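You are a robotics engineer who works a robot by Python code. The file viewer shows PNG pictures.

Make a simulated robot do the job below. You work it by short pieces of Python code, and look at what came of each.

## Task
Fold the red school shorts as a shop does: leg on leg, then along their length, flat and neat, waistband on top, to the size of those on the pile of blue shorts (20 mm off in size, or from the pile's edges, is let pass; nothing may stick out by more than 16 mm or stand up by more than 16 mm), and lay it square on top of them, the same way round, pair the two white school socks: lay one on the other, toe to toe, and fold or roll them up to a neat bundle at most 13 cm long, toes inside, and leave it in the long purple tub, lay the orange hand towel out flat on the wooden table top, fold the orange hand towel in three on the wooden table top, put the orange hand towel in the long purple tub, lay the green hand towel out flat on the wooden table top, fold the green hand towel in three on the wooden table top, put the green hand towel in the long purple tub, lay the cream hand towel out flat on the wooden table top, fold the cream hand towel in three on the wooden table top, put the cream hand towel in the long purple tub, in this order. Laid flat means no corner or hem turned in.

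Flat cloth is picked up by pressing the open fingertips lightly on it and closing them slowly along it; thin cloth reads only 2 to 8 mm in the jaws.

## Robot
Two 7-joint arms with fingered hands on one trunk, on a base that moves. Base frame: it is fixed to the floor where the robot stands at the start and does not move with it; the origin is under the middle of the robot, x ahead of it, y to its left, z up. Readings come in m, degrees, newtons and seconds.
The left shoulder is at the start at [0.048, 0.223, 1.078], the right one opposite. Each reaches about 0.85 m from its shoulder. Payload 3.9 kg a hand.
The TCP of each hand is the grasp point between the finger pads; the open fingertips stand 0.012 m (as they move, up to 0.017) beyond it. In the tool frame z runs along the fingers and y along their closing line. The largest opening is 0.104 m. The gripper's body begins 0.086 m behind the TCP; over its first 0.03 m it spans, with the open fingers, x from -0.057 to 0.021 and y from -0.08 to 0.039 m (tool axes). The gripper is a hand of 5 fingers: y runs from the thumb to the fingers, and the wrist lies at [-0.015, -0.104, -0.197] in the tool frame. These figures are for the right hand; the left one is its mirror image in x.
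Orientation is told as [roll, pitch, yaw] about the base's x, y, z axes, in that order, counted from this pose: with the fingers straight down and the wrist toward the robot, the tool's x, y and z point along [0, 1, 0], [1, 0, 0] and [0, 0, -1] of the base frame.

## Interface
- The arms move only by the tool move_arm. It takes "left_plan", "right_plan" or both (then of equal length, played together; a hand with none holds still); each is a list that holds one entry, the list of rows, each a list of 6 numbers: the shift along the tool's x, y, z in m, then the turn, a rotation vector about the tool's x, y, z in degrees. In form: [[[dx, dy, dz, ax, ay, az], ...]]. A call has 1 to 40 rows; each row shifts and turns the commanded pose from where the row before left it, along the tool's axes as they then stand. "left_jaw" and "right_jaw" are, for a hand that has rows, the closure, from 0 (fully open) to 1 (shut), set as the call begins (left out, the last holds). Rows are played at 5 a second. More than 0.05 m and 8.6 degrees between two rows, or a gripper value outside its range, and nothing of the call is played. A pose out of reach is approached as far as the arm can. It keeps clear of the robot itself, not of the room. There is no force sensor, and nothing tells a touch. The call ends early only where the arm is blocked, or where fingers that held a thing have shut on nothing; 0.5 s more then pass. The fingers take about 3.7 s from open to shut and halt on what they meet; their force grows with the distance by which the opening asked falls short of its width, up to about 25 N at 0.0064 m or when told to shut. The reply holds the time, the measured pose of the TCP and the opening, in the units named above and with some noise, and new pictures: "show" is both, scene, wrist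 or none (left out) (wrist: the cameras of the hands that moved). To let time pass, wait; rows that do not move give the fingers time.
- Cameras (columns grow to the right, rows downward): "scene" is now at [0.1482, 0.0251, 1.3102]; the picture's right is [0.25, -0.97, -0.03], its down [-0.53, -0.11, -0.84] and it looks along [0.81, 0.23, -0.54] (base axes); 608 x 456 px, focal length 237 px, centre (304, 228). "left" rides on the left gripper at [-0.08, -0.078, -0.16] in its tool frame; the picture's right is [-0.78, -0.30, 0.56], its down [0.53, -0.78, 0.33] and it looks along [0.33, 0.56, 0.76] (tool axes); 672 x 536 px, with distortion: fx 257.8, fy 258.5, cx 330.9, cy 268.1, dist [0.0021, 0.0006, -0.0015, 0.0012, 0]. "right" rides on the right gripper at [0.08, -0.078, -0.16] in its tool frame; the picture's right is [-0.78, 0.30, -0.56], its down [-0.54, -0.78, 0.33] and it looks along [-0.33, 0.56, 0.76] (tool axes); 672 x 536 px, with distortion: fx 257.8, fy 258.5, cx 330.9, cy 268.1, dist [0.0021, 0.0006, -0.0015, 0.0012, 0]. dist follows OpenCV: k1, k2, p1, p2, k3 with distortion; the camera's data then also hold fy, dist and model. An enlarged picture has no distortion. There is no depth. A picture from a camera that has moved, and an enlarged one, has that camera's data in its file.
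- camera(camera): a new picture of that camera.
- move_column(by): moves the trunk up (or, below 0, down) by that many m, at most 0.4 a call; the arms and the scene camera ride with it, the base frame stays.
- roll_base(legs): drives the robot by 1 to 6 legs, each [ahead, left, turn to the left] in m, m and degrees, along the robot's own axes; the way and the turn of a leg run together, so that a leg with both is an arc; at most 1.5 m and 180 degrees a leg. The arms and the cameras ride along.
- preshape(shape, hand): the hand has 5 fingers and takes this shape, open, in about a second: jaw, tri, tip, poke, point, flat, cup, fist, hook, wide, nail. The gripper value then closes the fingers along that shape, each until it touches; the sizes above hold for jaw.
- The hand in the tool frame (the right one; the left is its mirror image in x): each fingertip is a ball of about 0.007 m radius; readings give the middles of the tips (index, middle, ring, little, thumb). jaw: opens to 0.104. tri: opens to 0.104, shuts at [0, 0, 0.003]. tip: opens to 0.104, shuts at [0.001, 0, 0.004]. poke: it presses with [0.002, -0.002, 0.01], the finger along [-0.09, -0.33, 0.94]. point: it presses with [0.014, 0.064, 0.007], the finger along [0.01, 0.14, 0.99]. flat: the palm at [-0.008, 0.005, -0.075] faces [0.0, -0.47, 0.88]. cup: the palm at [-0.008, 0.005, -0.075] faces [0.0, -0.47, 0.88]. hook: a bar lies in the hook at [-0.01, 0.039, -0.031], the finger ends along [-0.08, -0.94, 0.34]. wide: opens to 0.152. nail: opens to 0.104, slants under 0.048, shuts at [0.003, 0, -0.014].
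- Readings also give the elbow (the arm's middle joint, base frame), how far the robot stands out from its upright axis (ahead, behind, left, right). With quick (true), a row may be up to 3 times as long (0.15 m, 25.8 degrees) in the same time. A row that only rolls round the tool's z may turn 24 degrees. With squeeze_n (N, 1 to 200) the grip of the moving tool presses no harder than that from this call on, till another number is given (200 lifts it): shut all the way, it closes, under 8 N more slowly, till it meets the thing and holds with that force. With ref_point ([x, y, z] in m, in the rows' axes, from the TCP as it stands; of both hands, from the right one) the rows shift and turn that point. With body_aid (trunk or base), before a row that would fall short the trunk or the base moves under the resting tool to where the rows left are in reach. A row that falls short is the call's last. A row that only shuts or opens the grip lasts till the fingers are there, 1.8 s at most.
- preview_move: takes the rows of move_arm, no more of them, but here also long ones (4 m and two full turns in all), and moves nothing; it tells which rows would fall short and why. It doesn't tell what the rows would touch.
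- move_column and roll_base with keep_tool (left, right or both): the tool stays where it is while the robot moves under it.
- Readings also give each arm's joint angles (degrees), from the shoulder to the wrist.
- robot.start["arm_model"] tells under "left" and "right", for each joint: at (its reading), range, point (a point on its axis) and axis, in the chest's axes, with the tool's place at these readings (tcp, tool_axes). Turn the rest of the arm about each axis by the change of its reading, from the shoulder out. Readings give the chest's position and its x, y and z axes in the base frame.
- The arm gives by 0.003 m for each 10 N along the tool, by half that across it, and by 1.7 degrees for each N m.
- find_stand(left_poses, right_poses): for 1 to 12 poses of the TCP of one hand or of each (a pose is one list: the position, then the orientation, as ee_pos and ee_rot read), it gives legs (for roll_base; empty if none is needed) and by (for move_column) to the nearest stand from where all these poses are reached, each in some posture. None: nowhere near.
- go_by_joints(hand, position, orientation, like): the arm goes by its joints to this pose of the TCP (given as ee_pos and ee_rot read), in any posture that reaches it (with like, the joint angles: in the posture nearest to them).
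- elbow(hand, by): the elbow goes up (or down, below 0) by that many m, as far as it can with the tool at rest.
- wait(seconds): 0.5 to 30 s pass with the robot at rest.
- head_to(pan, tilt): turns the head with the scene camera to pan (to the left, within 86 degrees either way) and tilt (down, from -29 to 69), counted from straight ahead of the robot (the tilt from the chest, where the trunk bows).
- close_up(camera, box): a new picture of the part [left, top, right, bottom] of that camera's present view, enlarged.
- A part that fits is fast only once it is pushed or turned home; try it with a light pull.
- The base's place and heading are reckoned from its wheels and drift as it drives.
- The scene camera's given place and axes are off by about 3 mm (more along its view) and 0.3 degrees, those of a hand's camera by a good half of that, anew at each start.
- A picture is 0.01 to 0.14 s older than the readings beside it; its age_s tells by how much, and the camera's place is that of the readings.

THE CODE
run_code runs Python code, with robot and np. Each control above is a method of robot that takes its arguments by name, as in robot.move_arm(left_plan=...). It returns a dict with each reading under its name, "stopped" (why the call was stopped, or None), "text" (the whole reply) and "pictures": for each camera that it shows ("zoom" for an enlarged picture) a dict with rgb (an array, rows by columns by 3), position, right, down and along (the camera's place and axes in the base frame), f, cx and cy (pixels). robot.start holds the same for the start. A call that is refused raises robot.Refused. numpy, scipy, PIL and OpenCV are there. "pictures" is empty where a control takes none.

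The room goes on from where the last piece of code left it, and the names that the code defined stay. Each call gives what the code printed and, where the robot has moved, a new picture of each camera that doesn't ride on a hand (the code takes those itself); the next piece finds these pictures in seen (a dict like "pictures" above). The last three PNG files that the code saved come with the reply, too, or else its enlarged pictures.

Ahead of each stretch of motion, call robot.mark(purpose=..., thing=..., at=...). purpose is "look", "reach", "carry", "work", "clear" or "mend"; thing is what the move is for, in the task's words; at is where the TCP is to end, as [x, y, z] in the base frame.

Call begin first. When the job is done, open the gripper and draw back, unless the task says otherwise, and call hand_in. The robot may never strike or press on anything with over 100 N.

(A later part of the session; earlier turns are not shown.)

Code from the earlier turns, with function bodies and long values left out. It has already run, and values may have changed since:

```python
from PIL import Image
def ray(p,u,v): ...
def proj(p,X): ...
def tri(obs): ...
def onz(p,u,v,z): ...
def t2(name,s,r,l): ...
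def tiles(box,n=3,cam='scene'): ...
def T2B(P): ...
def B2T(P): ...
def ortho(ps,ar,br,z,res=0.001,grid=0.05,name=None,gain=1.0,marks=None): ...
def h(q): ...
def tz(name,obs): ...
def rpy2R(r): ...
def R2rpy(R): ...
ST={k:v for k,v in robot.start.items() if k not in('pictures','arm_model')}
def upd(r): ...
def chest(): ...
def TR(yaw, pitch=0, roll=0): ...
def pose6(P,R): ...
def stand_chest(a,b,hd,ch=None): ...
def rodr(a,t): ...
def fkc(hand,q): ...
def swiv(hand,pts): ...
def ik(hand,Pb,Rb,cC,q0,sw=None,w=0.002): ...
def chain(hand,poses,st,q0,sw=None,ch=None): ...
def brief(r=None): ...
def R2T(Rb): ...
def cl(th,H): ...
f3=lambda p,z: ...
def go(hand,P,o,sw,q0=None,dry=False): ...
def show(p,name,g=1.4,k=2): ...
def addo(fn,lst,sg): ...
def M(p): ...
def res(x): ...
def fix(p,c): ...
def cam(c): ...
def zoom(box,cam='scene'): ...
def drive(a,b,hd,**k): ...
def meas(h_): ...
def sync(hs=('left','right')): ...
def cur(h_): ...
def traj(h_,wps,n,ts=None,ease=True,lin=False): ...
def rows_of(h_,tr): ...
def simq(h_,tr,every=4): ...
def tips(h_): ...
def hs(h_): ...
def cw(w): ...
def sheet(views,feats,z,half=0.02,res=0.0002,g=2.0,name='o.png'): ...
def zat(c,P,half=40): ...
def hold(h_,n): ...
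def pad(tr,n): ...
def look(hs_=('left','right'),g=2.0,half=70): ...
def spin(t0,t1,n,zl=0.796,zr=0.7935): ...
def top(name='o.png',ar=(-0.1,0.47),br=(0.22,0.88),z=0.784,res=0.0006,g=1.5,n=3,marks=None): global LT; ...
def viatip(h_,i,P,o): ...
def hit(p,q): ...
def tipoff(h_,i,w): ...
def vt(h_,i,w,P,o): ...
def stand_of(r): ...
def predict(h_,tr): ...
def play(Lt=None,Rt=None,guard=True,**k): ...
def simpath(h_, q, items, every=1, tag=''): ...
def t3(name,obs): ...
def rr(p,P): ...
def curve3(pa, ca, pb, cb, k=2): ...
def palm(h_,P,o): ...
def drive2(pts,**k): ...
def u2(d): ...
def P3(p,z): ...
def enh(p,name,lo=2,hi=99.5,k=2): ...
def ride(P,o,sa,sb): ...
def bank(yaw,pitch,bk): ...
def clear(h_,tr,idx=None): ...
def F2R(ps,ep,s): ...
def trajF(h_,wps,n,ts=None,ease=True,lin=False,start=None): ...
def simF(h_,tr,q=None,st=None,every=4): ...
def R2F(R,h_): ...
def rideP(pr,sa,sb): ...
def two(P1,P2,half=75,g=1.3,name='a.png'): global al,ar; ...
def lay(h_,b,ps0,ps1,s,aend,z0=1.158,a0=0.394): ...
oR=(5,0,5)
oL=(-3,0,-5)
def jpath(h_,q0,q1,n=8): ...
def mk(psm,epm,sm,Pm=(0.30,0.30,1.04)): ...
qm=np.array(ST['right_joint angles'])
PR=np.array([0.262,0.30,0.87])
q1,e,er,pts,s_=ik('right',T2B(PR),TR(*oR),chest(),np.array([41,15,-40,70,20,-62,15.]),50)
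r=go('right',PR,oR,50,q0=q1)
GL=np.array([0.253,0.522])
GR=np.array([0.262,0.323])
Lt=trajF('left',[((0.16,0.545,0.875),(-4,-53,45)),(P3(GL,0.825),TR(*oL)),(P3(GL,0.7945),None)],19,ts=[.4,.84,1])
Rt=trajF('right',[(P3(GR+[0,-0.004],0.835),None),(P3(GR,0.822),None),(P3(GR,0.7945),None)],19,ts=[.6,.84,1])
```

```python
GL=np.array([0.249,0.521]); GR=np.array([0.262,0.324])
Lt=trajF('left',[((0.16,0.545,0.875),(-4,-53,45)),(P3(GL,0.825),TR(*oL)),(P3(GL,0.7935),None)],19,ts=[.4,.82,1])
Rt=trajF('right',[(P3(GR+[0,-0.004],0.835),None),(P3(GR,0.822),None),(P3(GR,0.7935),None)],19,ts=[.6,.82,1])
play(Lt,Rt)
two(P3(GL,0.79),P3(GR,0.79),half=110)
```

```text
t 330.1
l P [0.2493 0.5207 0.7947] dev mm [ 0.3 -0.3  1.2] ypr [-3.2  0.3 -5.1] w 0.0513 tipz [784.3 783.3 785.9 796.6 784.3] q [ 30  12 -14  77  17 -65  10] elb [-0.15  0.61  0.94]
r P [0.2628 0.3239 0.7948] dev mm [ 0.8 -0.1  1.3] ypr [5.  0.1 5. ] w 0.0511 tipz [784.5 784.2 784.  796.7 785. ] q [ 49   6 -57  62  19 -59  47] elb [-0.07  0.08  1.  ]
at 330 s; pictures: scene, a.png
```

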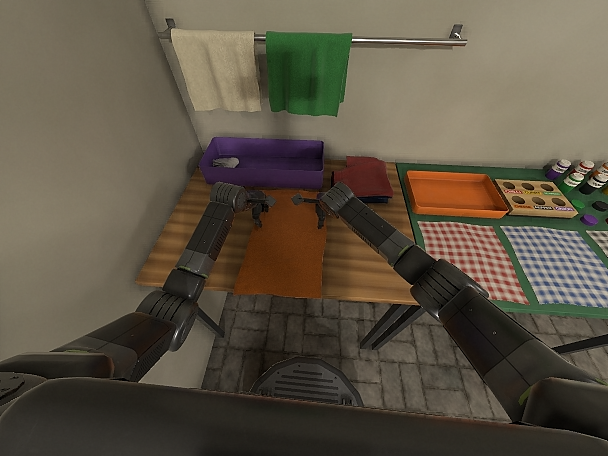

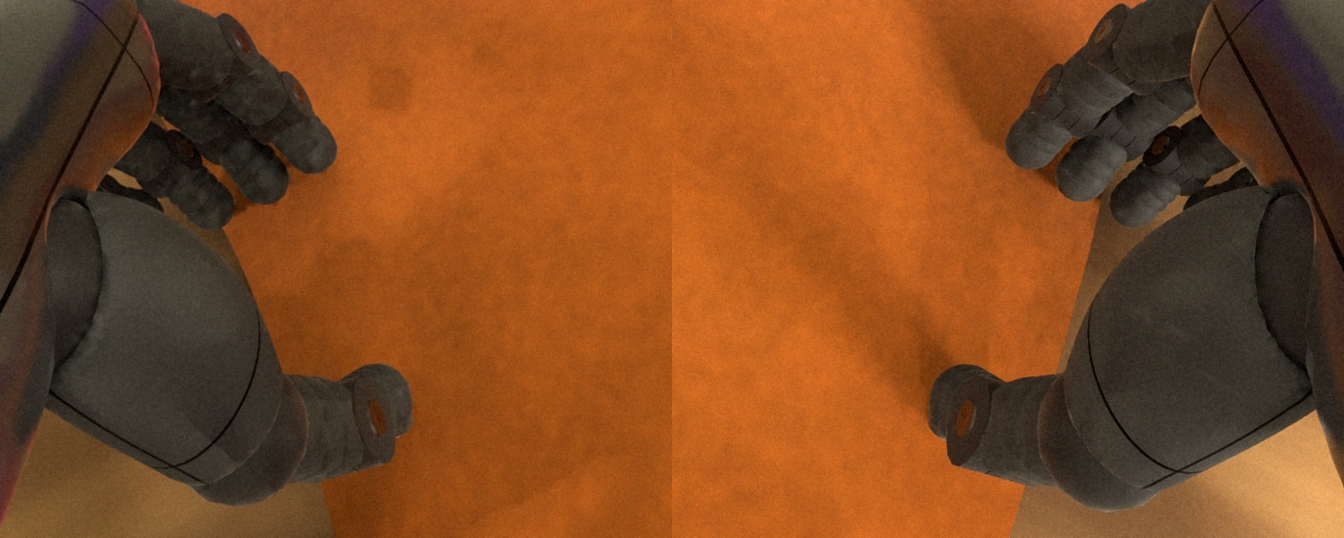

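```python
GL=GL+[0.017,0]; GR=GR+[0.012,0]
robot.mark(purpose='work',thing='orange hand towel',at=list(map(float,T2B(P3(GR,0.794)))))
Lt=trajF('left',[(P3(GL,0.7937),None),(P3(GL,0.808),None)],6,ts=[.66,1],ease=False,lin=True)
Rt=trajF('right',[(P3(GR,0.7937),None),(P3(GR,0.808),None)],6,ts=[.66,1],ease=False,lin=True)
play(pad(Lt,8),pad(Rt,8))
top('o.png',ar=(-0.05,0.46),br=(0.26,0.62),z=0.784,res=0.0006,g=1.2)
pl=cam('left'); pr=cam('right'); Image.fromarray(np.clip(np.hstack([pl['rgb'],pr['rgb']])*1.3,0,255).astype(np.uint8)).save('a.png')
```

```text
t 332.8
l P [0.2665 0.52   0.8087] dev mm [ 0.5 -1.   0.7] ypr [-3.2  0.2 -5.1] w 0.0515 tipz [798.2 797.3 799.9 810.5 798.9] q [ 34  14 -18  74  19 -65  12] elb [-0.13  0.62  0.96]
r P [0.2745 0.3234 0.8071] dev mm [ 0.5 -0.6 -0.9] ypr [ 4.9 -0.2  5. ] w 0.0522 tipz [796.6 795.3 796.1 808.8 797.5] q [ 51   5 -56  61  21 -60  45] elb [-0.06  0.09  1.01]
at 333 s; pictures: scene, o.png, a.png
```

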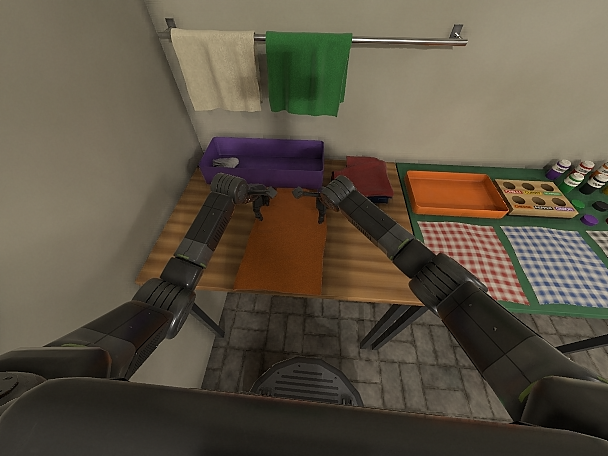

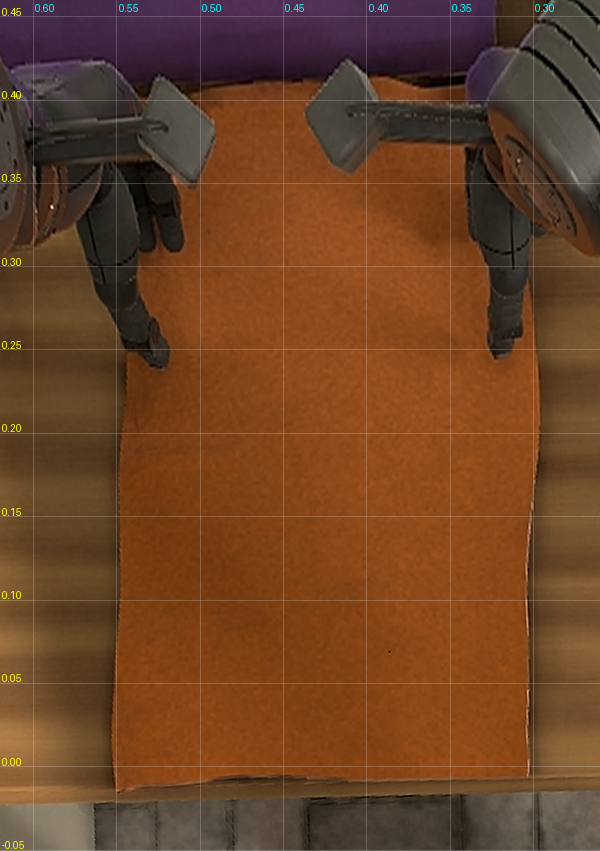

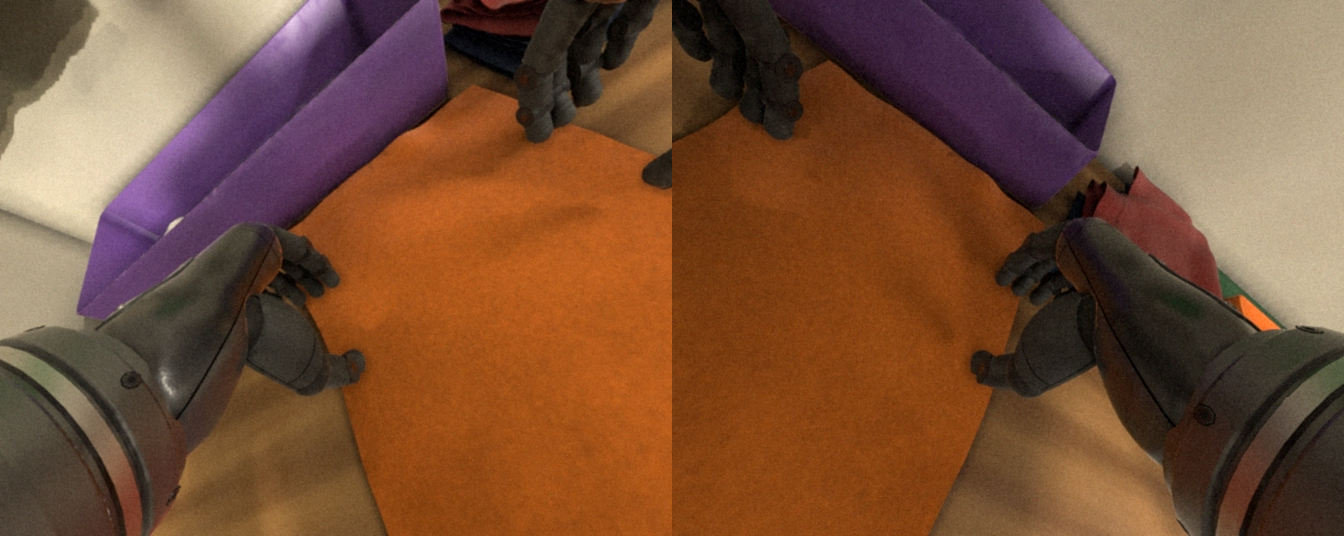

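```python
robot.mark(purpose='reach',thing='orange hand towel',at=list(map(float,T2B(P3(GR,0.793)))))
Lt=trajF('left',[(P3(GL,0.7928),None)],2); Rt=trajF('right',[(P3(GR,0.7928),None)],2)
play(Lt,Rt,quiet=True)
play(hold('left',11),hold('right',11),lj=1,rj=1)
top('o.png',ar=(-0.05,0.46),br=(0.26,0.62),z=0.784,res=0.0006,g=1.2)
two(P3(GL,0.79),P3(GR,0.79),half=170)
```

```text
t 338.5
l P [0.2662 0.5199 0.7949] dev mm [ 0.2 -1.1  2.1] ypr [-3.2  0.3 -5.1] w 0.0 tipz [783.9 783.1 785.1 797.1 784.4] q [ 33  13 -18  72  19 -62  11] elb [-0.13  0.61  0.96]
r P [0.2751 0.3249 0.7952] dev mm [1.1 0.9 2.4] ypr [5.1 0.1 5.1] w 0.0 tipz [785.1 783.6 786.3 796.9 785.9] q [ 50   4 -56  58  20 -57  45] elb [-0.06  0.09  1.01]
at 339 s; pictures: scene, o.png, a.png
```

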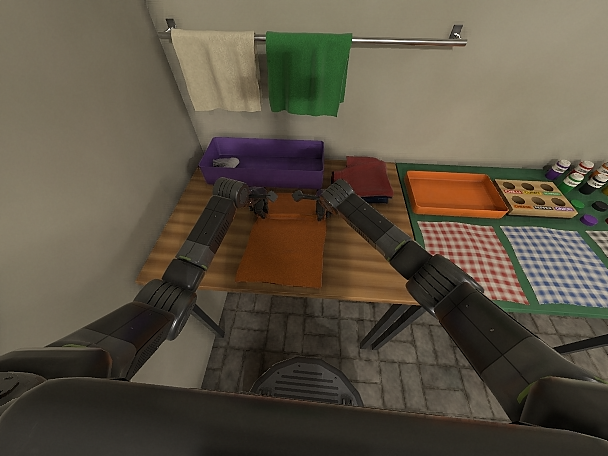

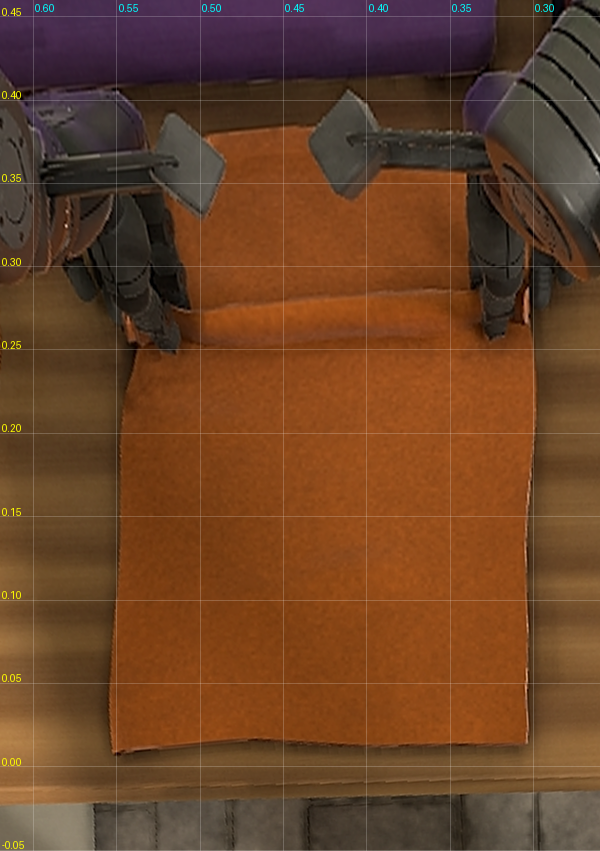

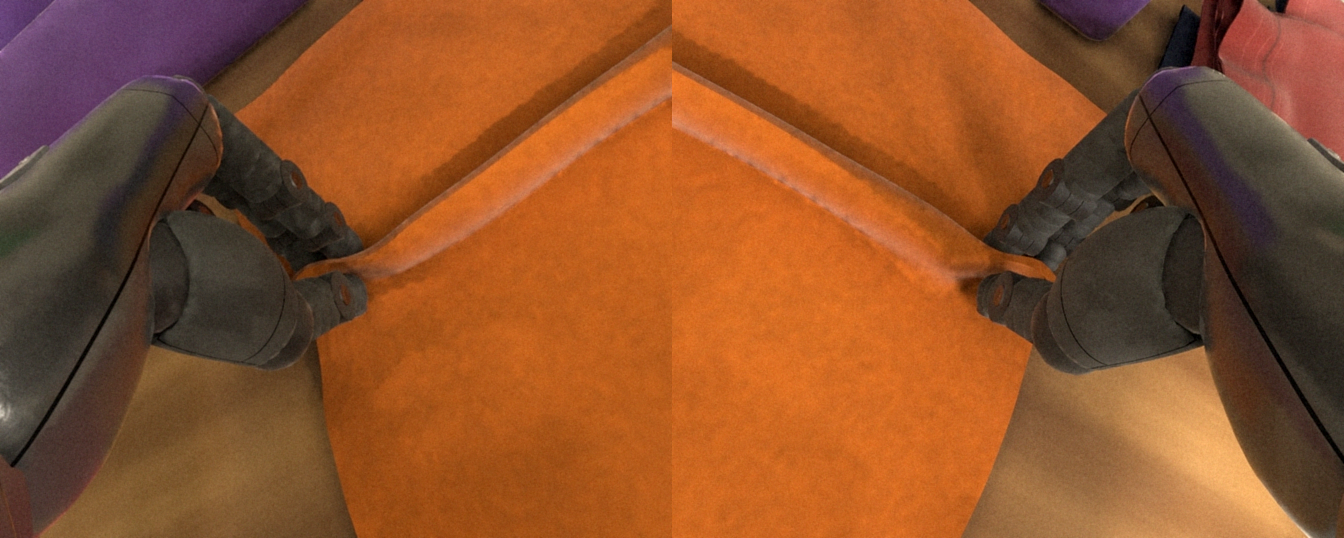

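```python
def zf(G,aend,b1,sg):
    a0=G[0]; D=a0-aend; y0,r0=(oL[0],oL[2]) if sg<0 else (oR[0],oR[2])
    return [((a0-0.19*D,G[1],0.862),TR(y0,4,r0)),((a0-0.43*D,G[1]+(b1-G[1])*.4,0.913),TR(y0,16,r0)),((a0-0.68*D,G[1]+(b1-G[1])*.8,0.885),TR((y0+1)/2,32,r0+sg)),((a0-0.89*D,b1,0.836),TR(1,42,r0+2*sg)),((aend,b1,0.805),TR(1,45,r0+2*sg))]
Lt=trajF('left',zf(GL,0.033,GL[1]+0.003,-1),22); Rt=trajF('right',zf(GR,0.038,GR[1]+0.003,1),22)
play(Lt,Rt,dry=True)
```

```text
left max step 0.021 m 5.3 deg
right max step 0.021 m 5.3 deg
every row is in reach
  l 3 [ 31  15 -17  83  19 -69  14] e 0.000 elb [-0.15  0.63  0.95] wr [0.14 0.56 1.02]
  l 7 [ 24  19 -15 102  18 -75  17] e 0.000 elb [-0.18  0.64  0.94] wr [0.08 0.56 1.07]
  l 11 [  4  21 -10 123  10 -61  20] e 0.000 elb [-0.28  0.66  0.91] wr [-0.03  0.56  1.04]
  l 15 [-20  14  -6 124  -4 -26  21] e 0.000 elb [-0.42  0.62  0.91] wr [-0.12  0.56  0.95]
  l 19 [-29   8  -3 117  -9  -5  19] e 0.000 elb [-0.47  0.59  0.93] wr [-0.17  0.56  0.89]
  l 21 [-31   7  -2 114  -9   0  19] e 0.000 elb [-0.47  0.58  0.93] wr [-0.18  0.56  0.87]
  r 3 [ 49   8 -56  71  18 -65  48] e 0.000 elb [-0.07  0.07  1.01] wr [0.15 0.28 1.02]
  r 7 [ 46  14 -56  91  13 -75  54] e 0.000 elb [-0.08  0.04  1.  ] wr [0.09 0.28 1.07]
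  r 11 [ 36  19 -62 112 -10 -77  65] e 0.000 elb [-0.13  0.01  0.96] wr [-0.02  0.28  1.04]
  r 15 [ 22  22 -72 113 -45 -71  82] e 0.000 elb [-0.2  -0.01  0.93] wr [-0.11  0.28  0.95]
  r 19 [ 16  22 -78 106 -62 -71  95] e 0.000 elb [-0.23 -0.01  0.92] wr [-0.16  0.28  0.89]
  r 21 [ 15  22 -79 104 -66 -71  98] e 0.000 elb [-0.24 -0.01  0.92] wr [-0.17  0.28  0.87]
at 339 s; pictures: scene
```

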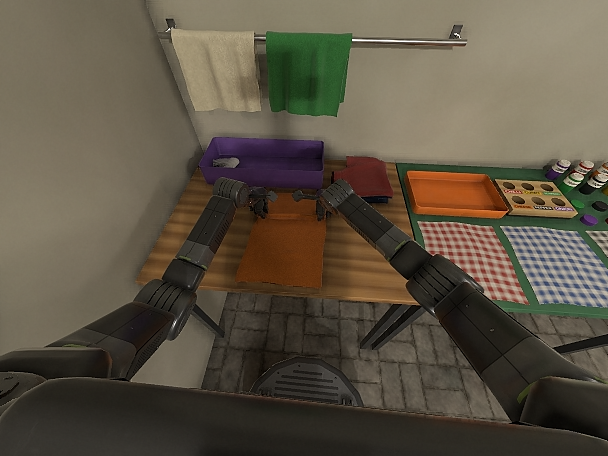

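```python
def zf(G,aend,b1,sg):
    a0=G[0]; D=a0-aend; y0,r0=(oL[0],oL[2]) if sg<0 else (oR[0],oR[2])
    return [((a0-0.19*D,G[1],0.862),TR(y0,4,r0)),((a0-0.43*D,G[1]+(b1-G[1])*.4,0.913),TR(y0,15,r0)),((a0-0.68*D,G[1]+(b1-G[1])*.8,0.885),TR((y0+1)/2,29,r0+sg)),((a0-0.89*D,b1,0.836),TR(1,38,r0+2*sg)),((aend,b1,0.805),TR(1,41,r0+2*sg))]
robot.mark(purpose='work',thing='orange hand towel',at=list(map(float,T2B([0.038,GR[1]+0.003,0.805]))))
Lt=trajF('left',zf(GL,0.033,GL[1]+0.003,-1),22); Rt=trajF('right',zf(GR,0.038,GR[1]+0.003,1),22)
play(Lt,Rt)
top('o.png',ar=(-0.05,0.26),br=(0.26,0.62),z=0.79,res=0.0004,g=1.3)
two([0.06,0.48,0.79],[0.06,0.37,0.79],half=170)
```

```text
t 344.2
l P [0.0332 0.523  0.8058] dev mm [ 0.2 -1.   0.8] ypr [ 1.  41.3 -7.1] w 0.0 tipz [799.6 797.8 795.9 805.8 789.3] q [-30   9  -4 117 -11  -7  22] elb [-0.47  0.59  0.93]
r P [0.0378 0.3258 0.804 ] dev mm [-0.2 -1.2 -1. ] ypr [ 1.  40.9  7.2] w 0.0 tipz [797.1 794.9 795.1 803.6 787.2] q [ 15  23 -78 106 -60 -71  95] elb [-0.24 -0.01  0.92]
at 344 s; pictures: scene, o.png, a.png
```

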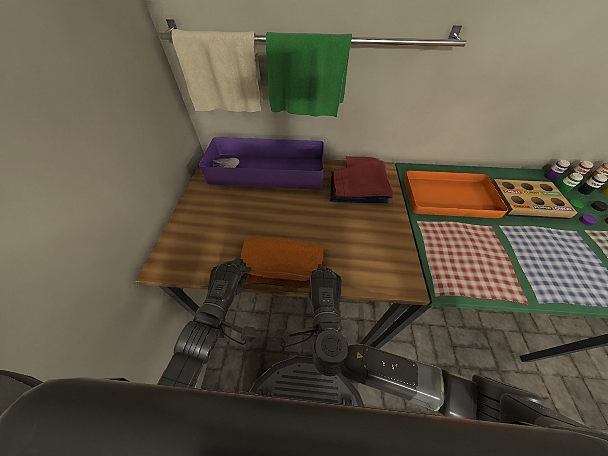

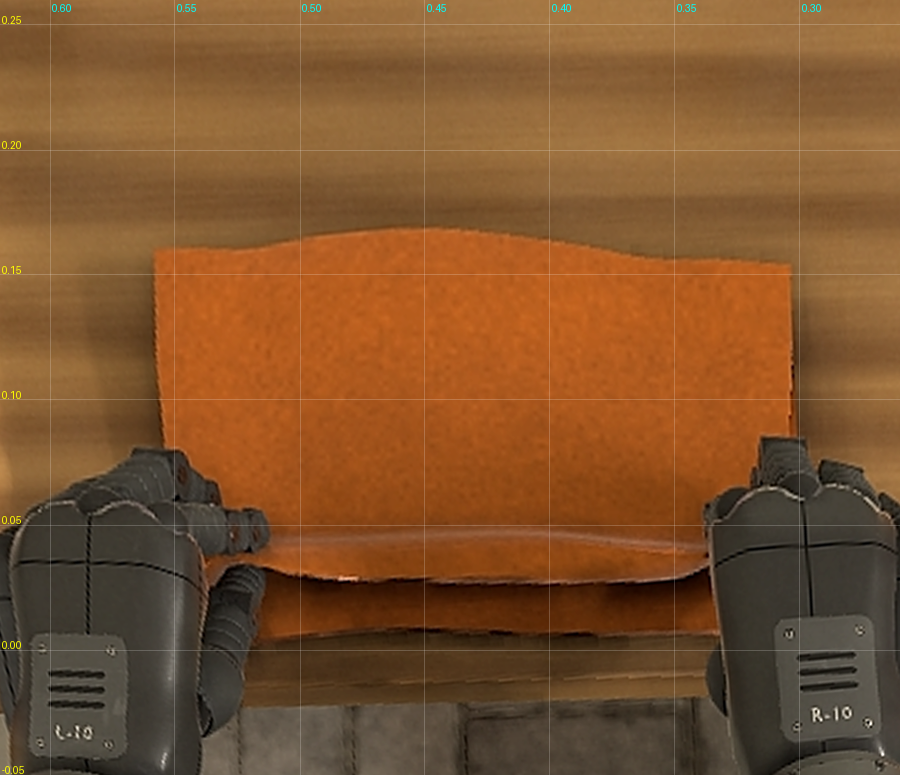

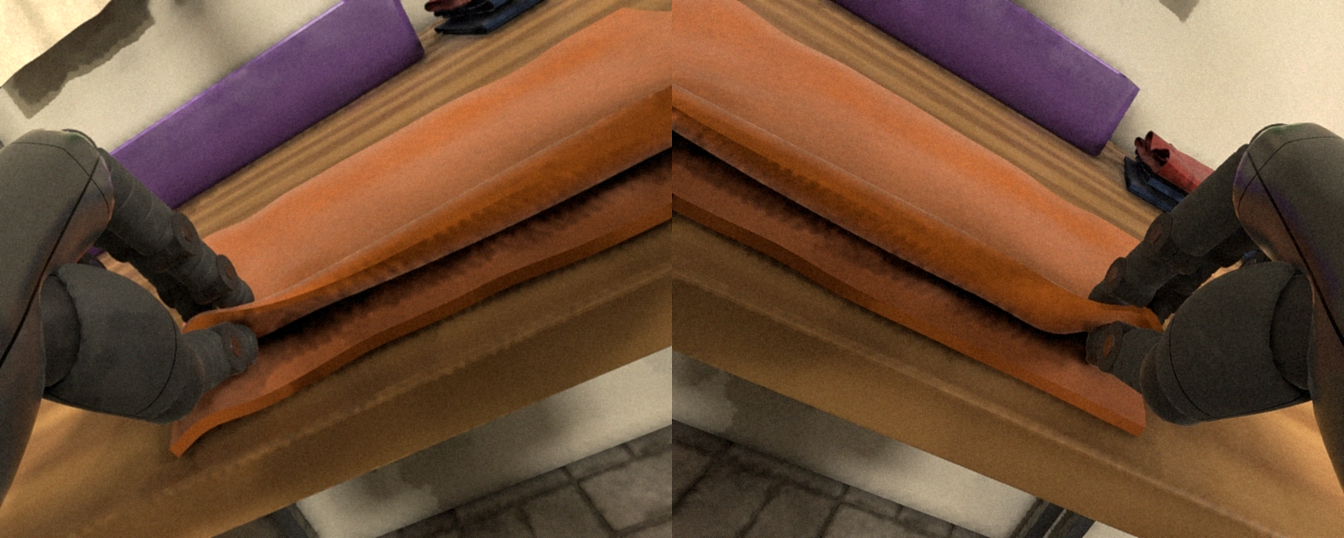

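```python
robot.mark(purpose='clear',thing='orange hand towel',at=list(map(float,T2B([0.0,0.327,0.86]))))
def rel(h_):
    P=cur(h_)[0]
    return trajF(h_,[(P+[-0.005,0,0.004],None),(P+[-0.012,0,0.010],None),(P+[-0.032,0,0.020],None),(P+[-0.040,0,0.05],None)],9,ts=[.2,.45,.75,1],ease=False)
play(rel('left'),rel('right'),lj=cw(0.052),rj=cw(0.052))
top('o.png',ar=(-0.05,0.26),br=(0.26,0.62),z=0.79,res=0.0004,g=1.3)
two([0.06,0.48,0.79],[0.06,0.37,0.79],half=170)
```

```text
t 346.6
l P [-0.0067  0.5236  0.8554] dev mm [ 0.3 -0.4  0.4] ypr [ 1.1 41.3 -7.1] w 0.0522 tipz [867.8 865.9 868.3 876.9 823.6] q [-39  10  -3 130 -10 -12  22] elb [-0.51  0.6   0.95]
r P [-0.0021  0.3256  0.8543] dev mm [-0.1 -1.4 -0.7] ypr [ 1.1 41.1  7. ] w 0.0522 tipz [866.  865.5 867.3 875.4 823. ] q [ 13  24 -80 119 -60 -77  86] elb [-0.25 -0.02  0.92]
at 347 s; pictures: scene, o.png, a.png
```

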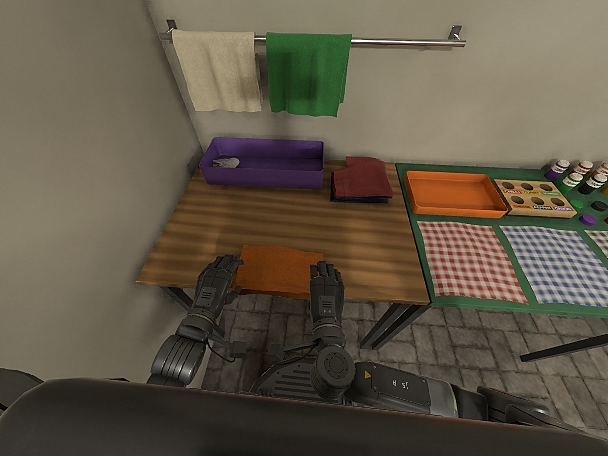

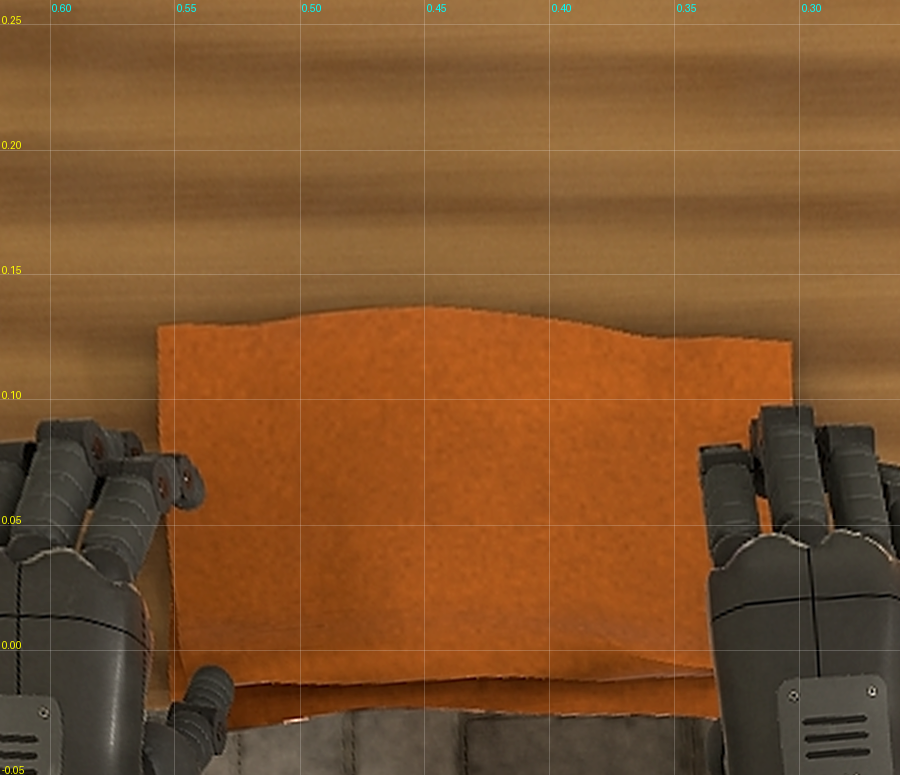

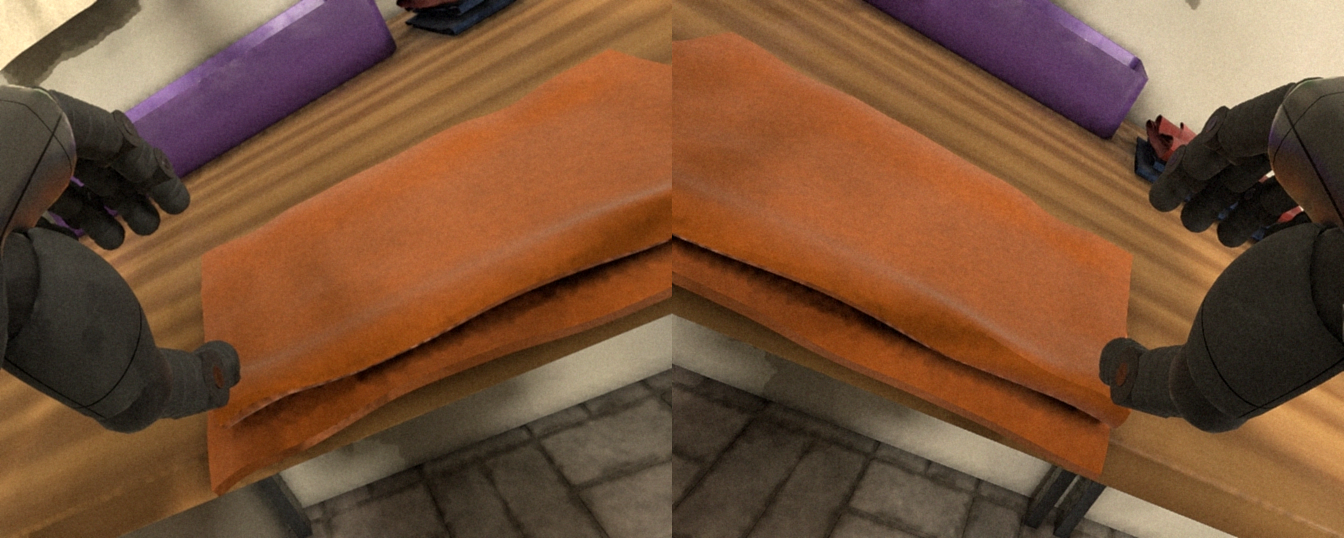

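```python
def thumb(h_,P,o): return viatip(h_,4,P,o)[0],TR(*o)
oLp=(1,41,-7); oRp=(1,41,7)
robot.mark(purpose='mend',thing='orange hand towel',at=list(map(float,T2B(thumb('right',[0.060,0.335,0.797],oRp)[0]))))
def sl(h_,b,o,a0): return trajF(h_,[thumb(h_,[a0-0.004,b,0.825],o),thumb(h_,[a0,b,0.7968],o),thumb(h_,[a0+0.028,b,0.7968],o),thumb(h_,[a0+0.028,b,0.822],o)],15,ts=[.25,.48,.8,1],ease=False,lin=True)
Lt=sl('left',0.52,oLp,0.028); Rt=sl('right',0.335,oRp,0.032)
play(pad(Lt,17),pad(Rt,17))
top('o.png',ar=(-0.05,0.26),br=(0.26,0.62),z=0.792,res=0.0004,g=1.3)
two([0.06,0.46,0.79],[0.06,0.39,0.79],half=200)
```

```text
t 350.1
l P [0.0798 0.5201 0.8473] dev mm [-0.1 -1.1  0.6] ypr [ 1.  41.3 -7.1] w 0.0527 tipz [859.7 857.8 860.2 868.8 815.5] q [-21  11  -6 120  -8 -19  22] elb [-0.43  0.6   0.91]
r P [0.0841 0.334  0.8455] dev mm [ 0.2 -1.1 -0.8] ypr [ 1.2 41.2  7. ] w 0.0524 tipz [857.3 856.8 858.6 866.7 814.2] q [ 21  21 -74 108 -51 -70  87] elb [-0.21  0.    0.92]
at 350 s; pictures: scene, o.png, a.png
```

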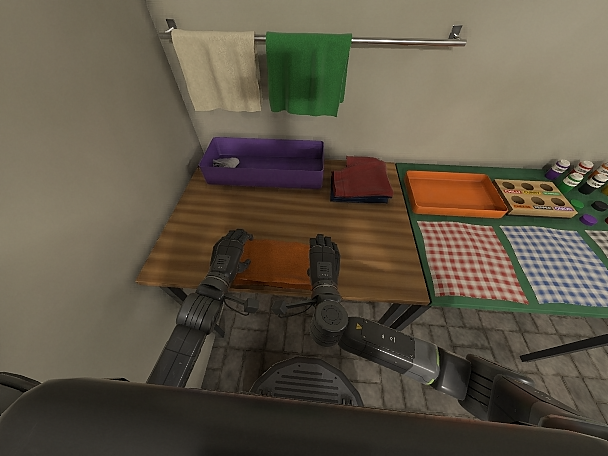

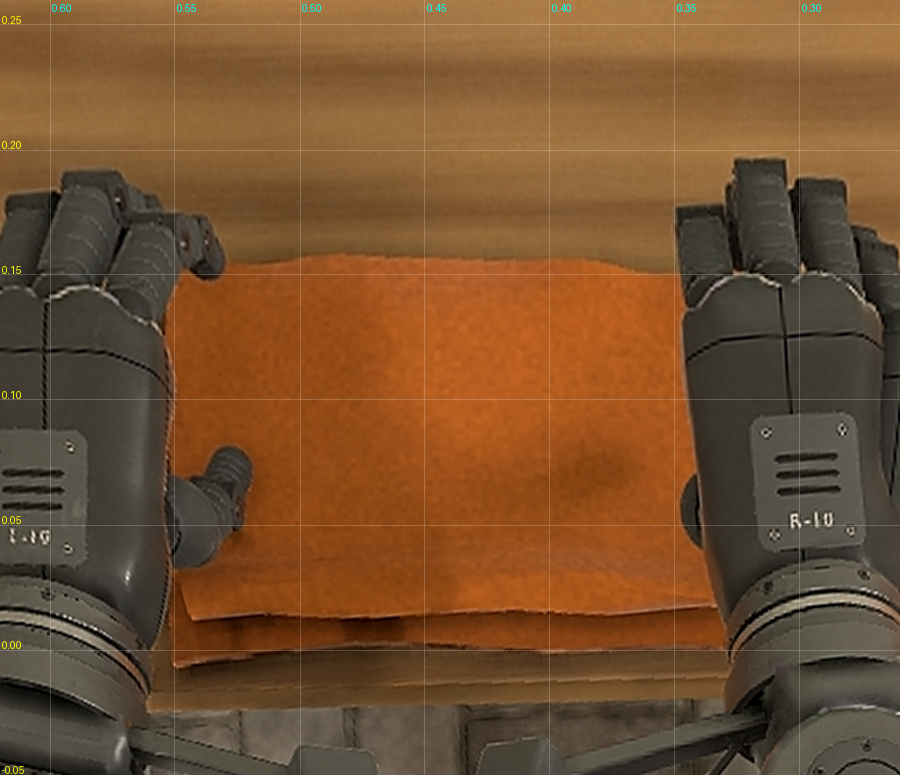

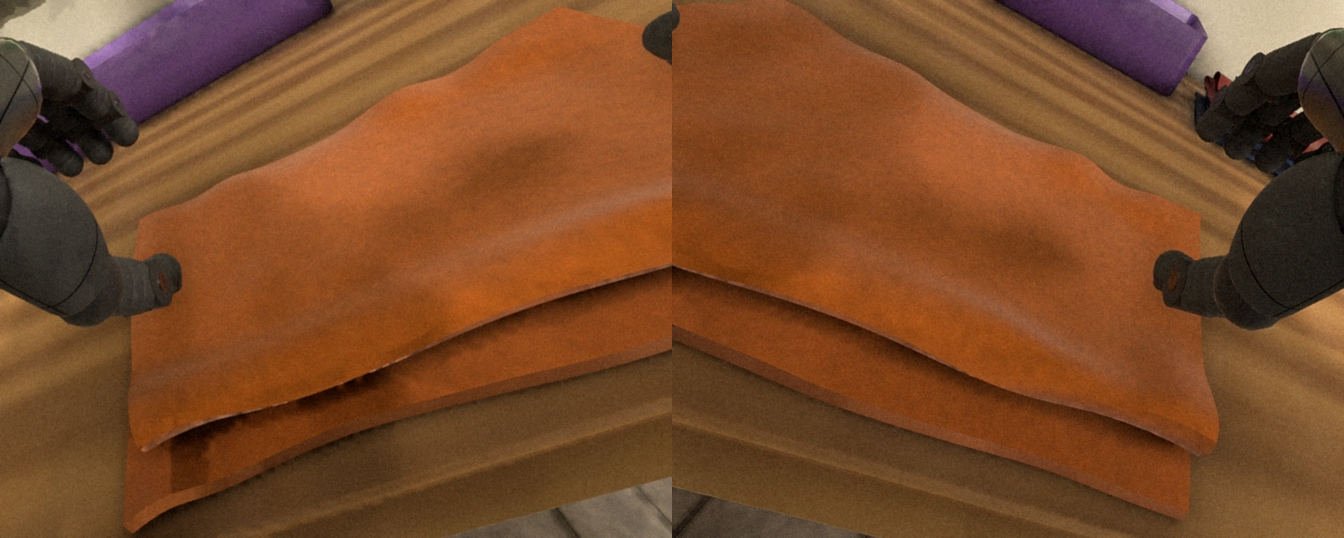

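```python
def edge(b): return -0.0087-0.029*(b-0.432)
def fing(h_,w,P,o):
    R=TR(*o); off=(tipoff(h_,0,w)+tipoff(h_,1,w))/2; return B2T(T2B(P)-R@off),R
def drawback(h_,b,sg,w=0.068,zf=0.7972,p0=27,p1=72,n=11):
    out=[]; D=w+0.014
    for p in np.linspace(p0,p1,n):
        o=(1,p,sg*6); P,R=fing(h_,w,[edge(b)-0.014+D*np.cos(np.radians(p)),b,zf],o); out.append((T2B(P),R))
    return out
DL=drawback('left',0.521,-1); DR=drawback('right',0.334,1)
up=np.array([0,0,0.02])
Lt=trajF('left',[(B2T(DL[0][0])+up+[0.004,0,0.02],None),(B2T(DL[0][0])+up,DL[0][1]),(B2T(DL[0][0]),None)],9,ts=[.45,.72,1]); Rt=trajF('right',[(B2T(DR[0][0])+up+[0.004,0,0.02],None),(B2T(DR[0][0])+up,DR[0][1]),(B2T(DR[0][0]),None)],9,ts=[.45,.72,1])
for h_,t in(('left',Lt+DL),('right',Rt+DR)):
    print(h_,[np.round(B2T(p+R@tipoff(h_,4,0.068))[[0,2]],3).tolist() for p,R in t[::2]])
play(Lt+DL[1:],Rt+DR[1:],dry=True)
```

```text
left [[0.036, 0.814], [-0.003, 0.803], [-0.021, 0.787], [-0.026, 0.772], [-0.026, 0.761], [-0.026, 0.755], [-0.026, 0.745], [-0.026, 0.735], [-0.026, 0.728], [-0.026, 0.722]]
right [[0.041, 0.814], [0.003, 0.803], [-0.016, 0.787], [-0.02, 0.772], [-0.02, 0.761], [-0.02, 0.755], [-0.02, 0.745], [-0.02, 0.735], [-0.021, 0.728], [-0.021, 0.722]]
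left max step 0.020 m 7.9 deg
right max step 0.020 m 7.9 deg
every row is in reach
  l 3 [-34   9  -4 122 -10  -9  21] e 0.000 elb [-0.49  0.59  0.94] wr [-0.19  0.55  0.9 ]
  l 7 [-30  12  -6 123  -7 -27  21] e 0.000 elb [-0.47  0.61  0.93] wr [-0.17  0.55  0.91]
  l 11 [-34   5  -3 113 -11   0  19] e 0.000 elb [-0.49  0.57  0.94] wr [-0.2   0.55  0.85]
  l 15 [-33  -1   2  97 -11  33  14] e 0.000 elb [-0.49  0.54  0.93] wr [-0.23  0.55  0.78]
  l 18 [-28  -2   4  82 -10  57  10] e 0.000 elb [-0.46  0.53  0.92] wr [-0.23  0.55  0.72]
  r 3 [ 14  22 -79 110 -60 -74  90] e 0.000 elb [-0.24 -0.    0.91] wr [-0.19  0.29  0.9 ]
  r 7 [ 14  20 -75 110 -44 -75  84] e 0.000 elb [-0.24  0.    0.91] wr [-0.17  0.3   0.91]
  r 11 [ 12  20 -81 101 -65 -73  98] e 0.000 elb [-0.25  0.    0.91] wr [-0.2   0.3   0.85]
  r 15 [ 12  17 -88  85 -87 -81 115] e 0.000 elb [-0.26  0.02  0.9 ] wr [-0.22  0.3   0.78]
  r 18 [ 12  12 -91  69 -99 -91 126] e 0.000 elb [-0.25  0.05  0.9 ] wr [-0.23  0.3   0.72]
at 350 s; pictures: scene
```

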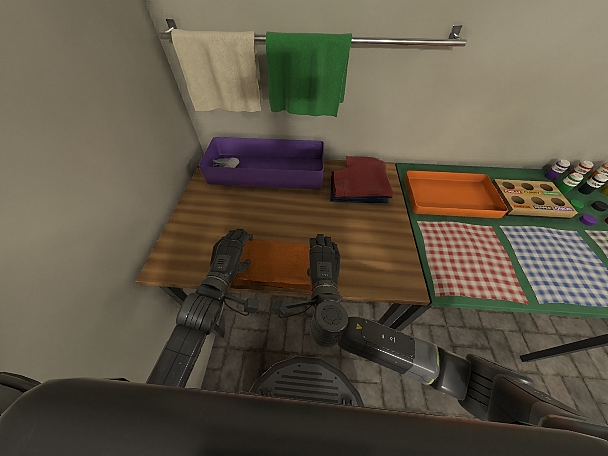

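```python
def to_draw(h_,D,n=9):
    P=B2T(D[0][0]); return trajF(h_,[(P+[0.002,0,0.052],None),(P+[0,0,0.024],D[0][1]),(P,None)],n,ts=[.4,.7,1])
DL=drawback('left',0.521,-1,n=12); DR=drawback('right',0.334,1,n=12)
robot.mark(purpose='reach',thing='orange hand towel',at=list(map(float,DR[-1][0])))
play(to_draw('left',DL),to_draw('right',DR),lj=cw(0.068),rj=cw(0.068))
play(DL[1:],DR[1:])
print(tips('left'),tips('right'))
top('o.png',ar=(-0.09,0.2),br=(0.26,0.62),z=0.79,res=0.0004,g=1.3)
two([-0.025,0.51,0.775],[-0.02,0.345,0.775],half=110,g=1.7)
```

```text
t 352.5
l P [0.0098 0.5172 0.7834] dev mm [ 0.4 -1.1  1. ] ypr [ 1.  27.5 -5.9] w 0.0685 tipz [792.3 790.7 793.2 803.  754.4] q [-30  12  -7 122 -10 -26  24] elb [-0.47  0.61  0.93]
r P [0.0152 0.3338 0.7823] dev mm [ 0.5 -1.6 -0.1] ypr [ 1.1 27.5  5.9] w 0.0672 tipz [791.7 790.2 792.6 800.2 753.1] q [ 14  21 -76 110 -44 -74  85] elb [-0.24  0.    0.91]
t 355.2
l P [-0.0168  0.5182  0.7599] dev mm [-0.2 -0.5  0.4] ypr [ 0.7 72.4 -5.9] w 0.0708 tipz [791.9 790.2 792.1 794.7 712.1] q [-28   2  -2  81  -2  57   4] elb [-0.46  0.56  0.92]
r P [-0.0105  0.3342  0.7593] dev mm [ 0.7 -1.5 -0.2] ypr [ 1.5 72.4  5.9] w 0.0676 tipz [791.2 790.1 792.  792.4 711.2] q [  11   12  -89   69 -102  -89  126] elb [-0.26  0.05  0.9 ]
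[[-0.0004  0.5114  0.7989]
 [ 0.0002  0.5282  0.7972]
 [-0.0017  0.5452  0.7991]
 [-0.0131  0.5605  0.8017]
 [-0.0266  0.517   0.7191]] [[ 0.0052  0.341   0.7982]
 [ 0.0065  0.3247  0.7971]
 [ 0.0055  0.3079  0.799 ]
 [-0.0044  0.2909  0.7994]
 [-0.0203  0.3342  0.7182]]
at 355 s; pictures: scene, o.png, a.png
```

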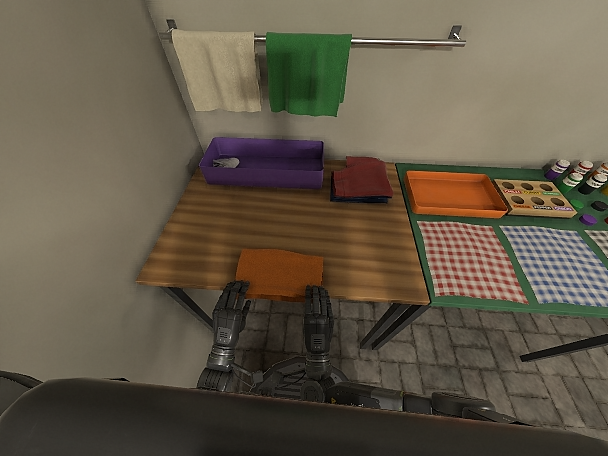

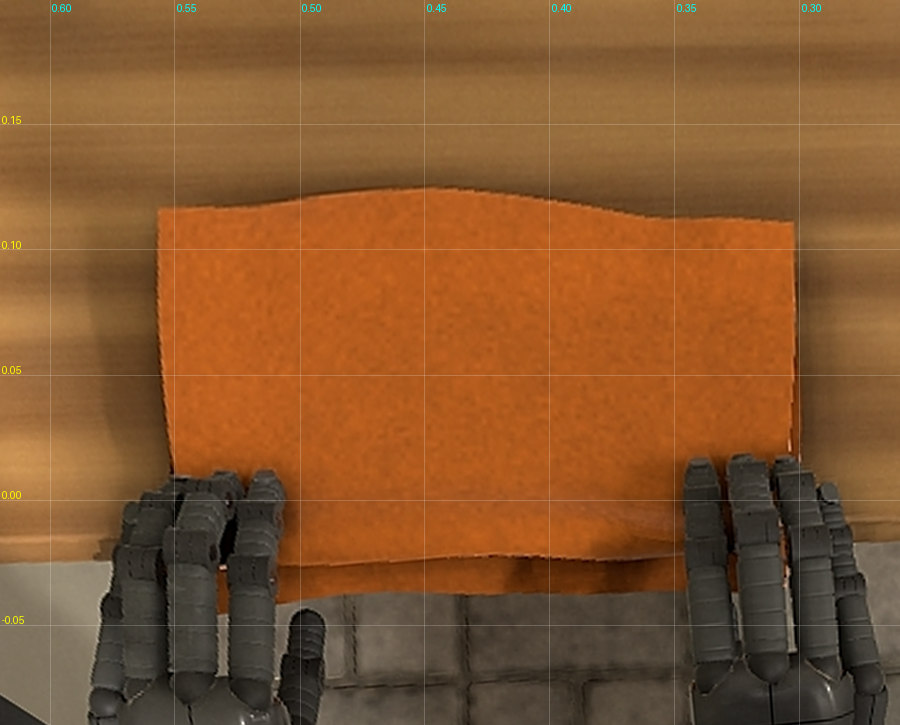

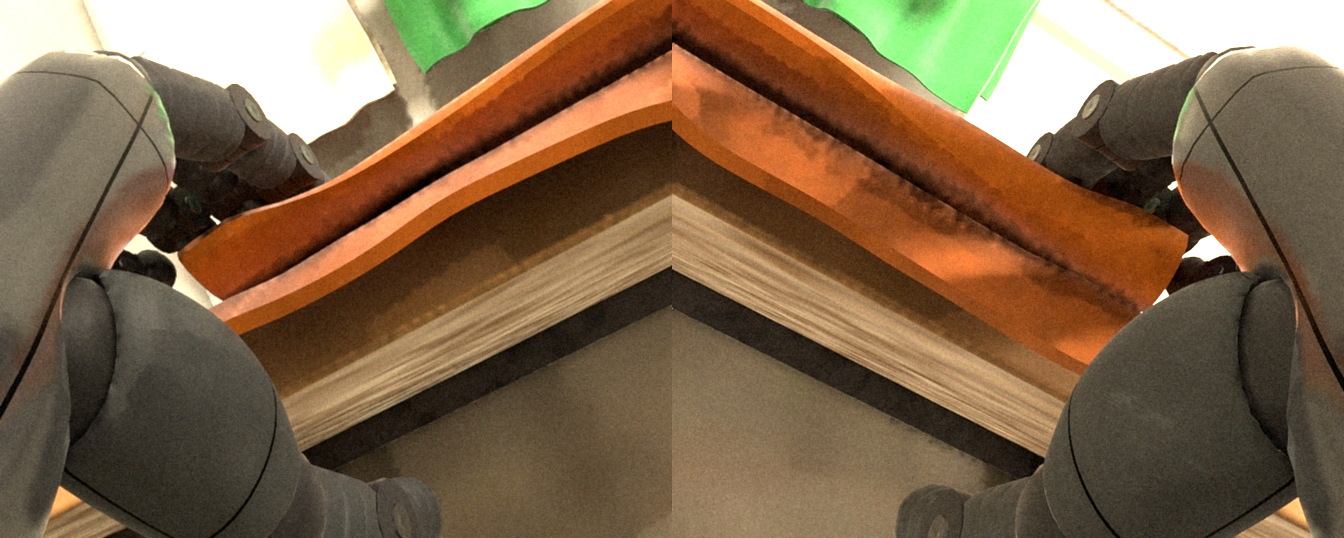

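```python
def more(h_,b,sg): return trajF(h_,[fing(h_,0.068,[edge(b)+0.001,b,0.7968],(1,77,sg*6))],4,ease=False)
play(more('left',0.521,-1),more('right',0.334,1),quiet=True)
def shut(h_,b,sg):
    P=cur(h_)[0]; Pe=np.array([edge(b)-0.011,P[1],0.794])
    return pad(trajF(h_,[(P+(Pe-P)*0.25,None),(Pe,None)],11,ts=[.15,1],ease=False,lin=True),13)
play(shut('left',0.521,-1),shut('right',0.334,1),lj=1,rj=1)
top('o.png',ar=(-0.09,0.2),br=(0.26,0.62),z=0.79,res=0.0004,g=1.3)
two([-0.025,0.51,0.79],[-0.02,0.345,0.79],half=90,g=1.5)
```

```text
t 360.0
l P [-0.0218  0.5177  0.7948] dev mm [ 0.5 -1.   0.8] ypr [ 1.2 77.2 -6.3] w 0.0 tipz [791.4 790.3 786.8 791.5 773.1] q [-28  13 -14  86  16  60  -9] elb [-0.46  0.61  0.93]
r P [-0.0153  0.3347  0.794 ] dev mm [ 1.6 -1.1  0. ] ypr [ 0.8 77.1  6.3] w 0.0021 tipz [790.5 790.6 788.  828.3 771.7] q [  11   14  -89   74 -105  -91  123] elb [-0.26  0.04  0.9 ]
at 360 s; pictures: scene, o.png, a.png
```

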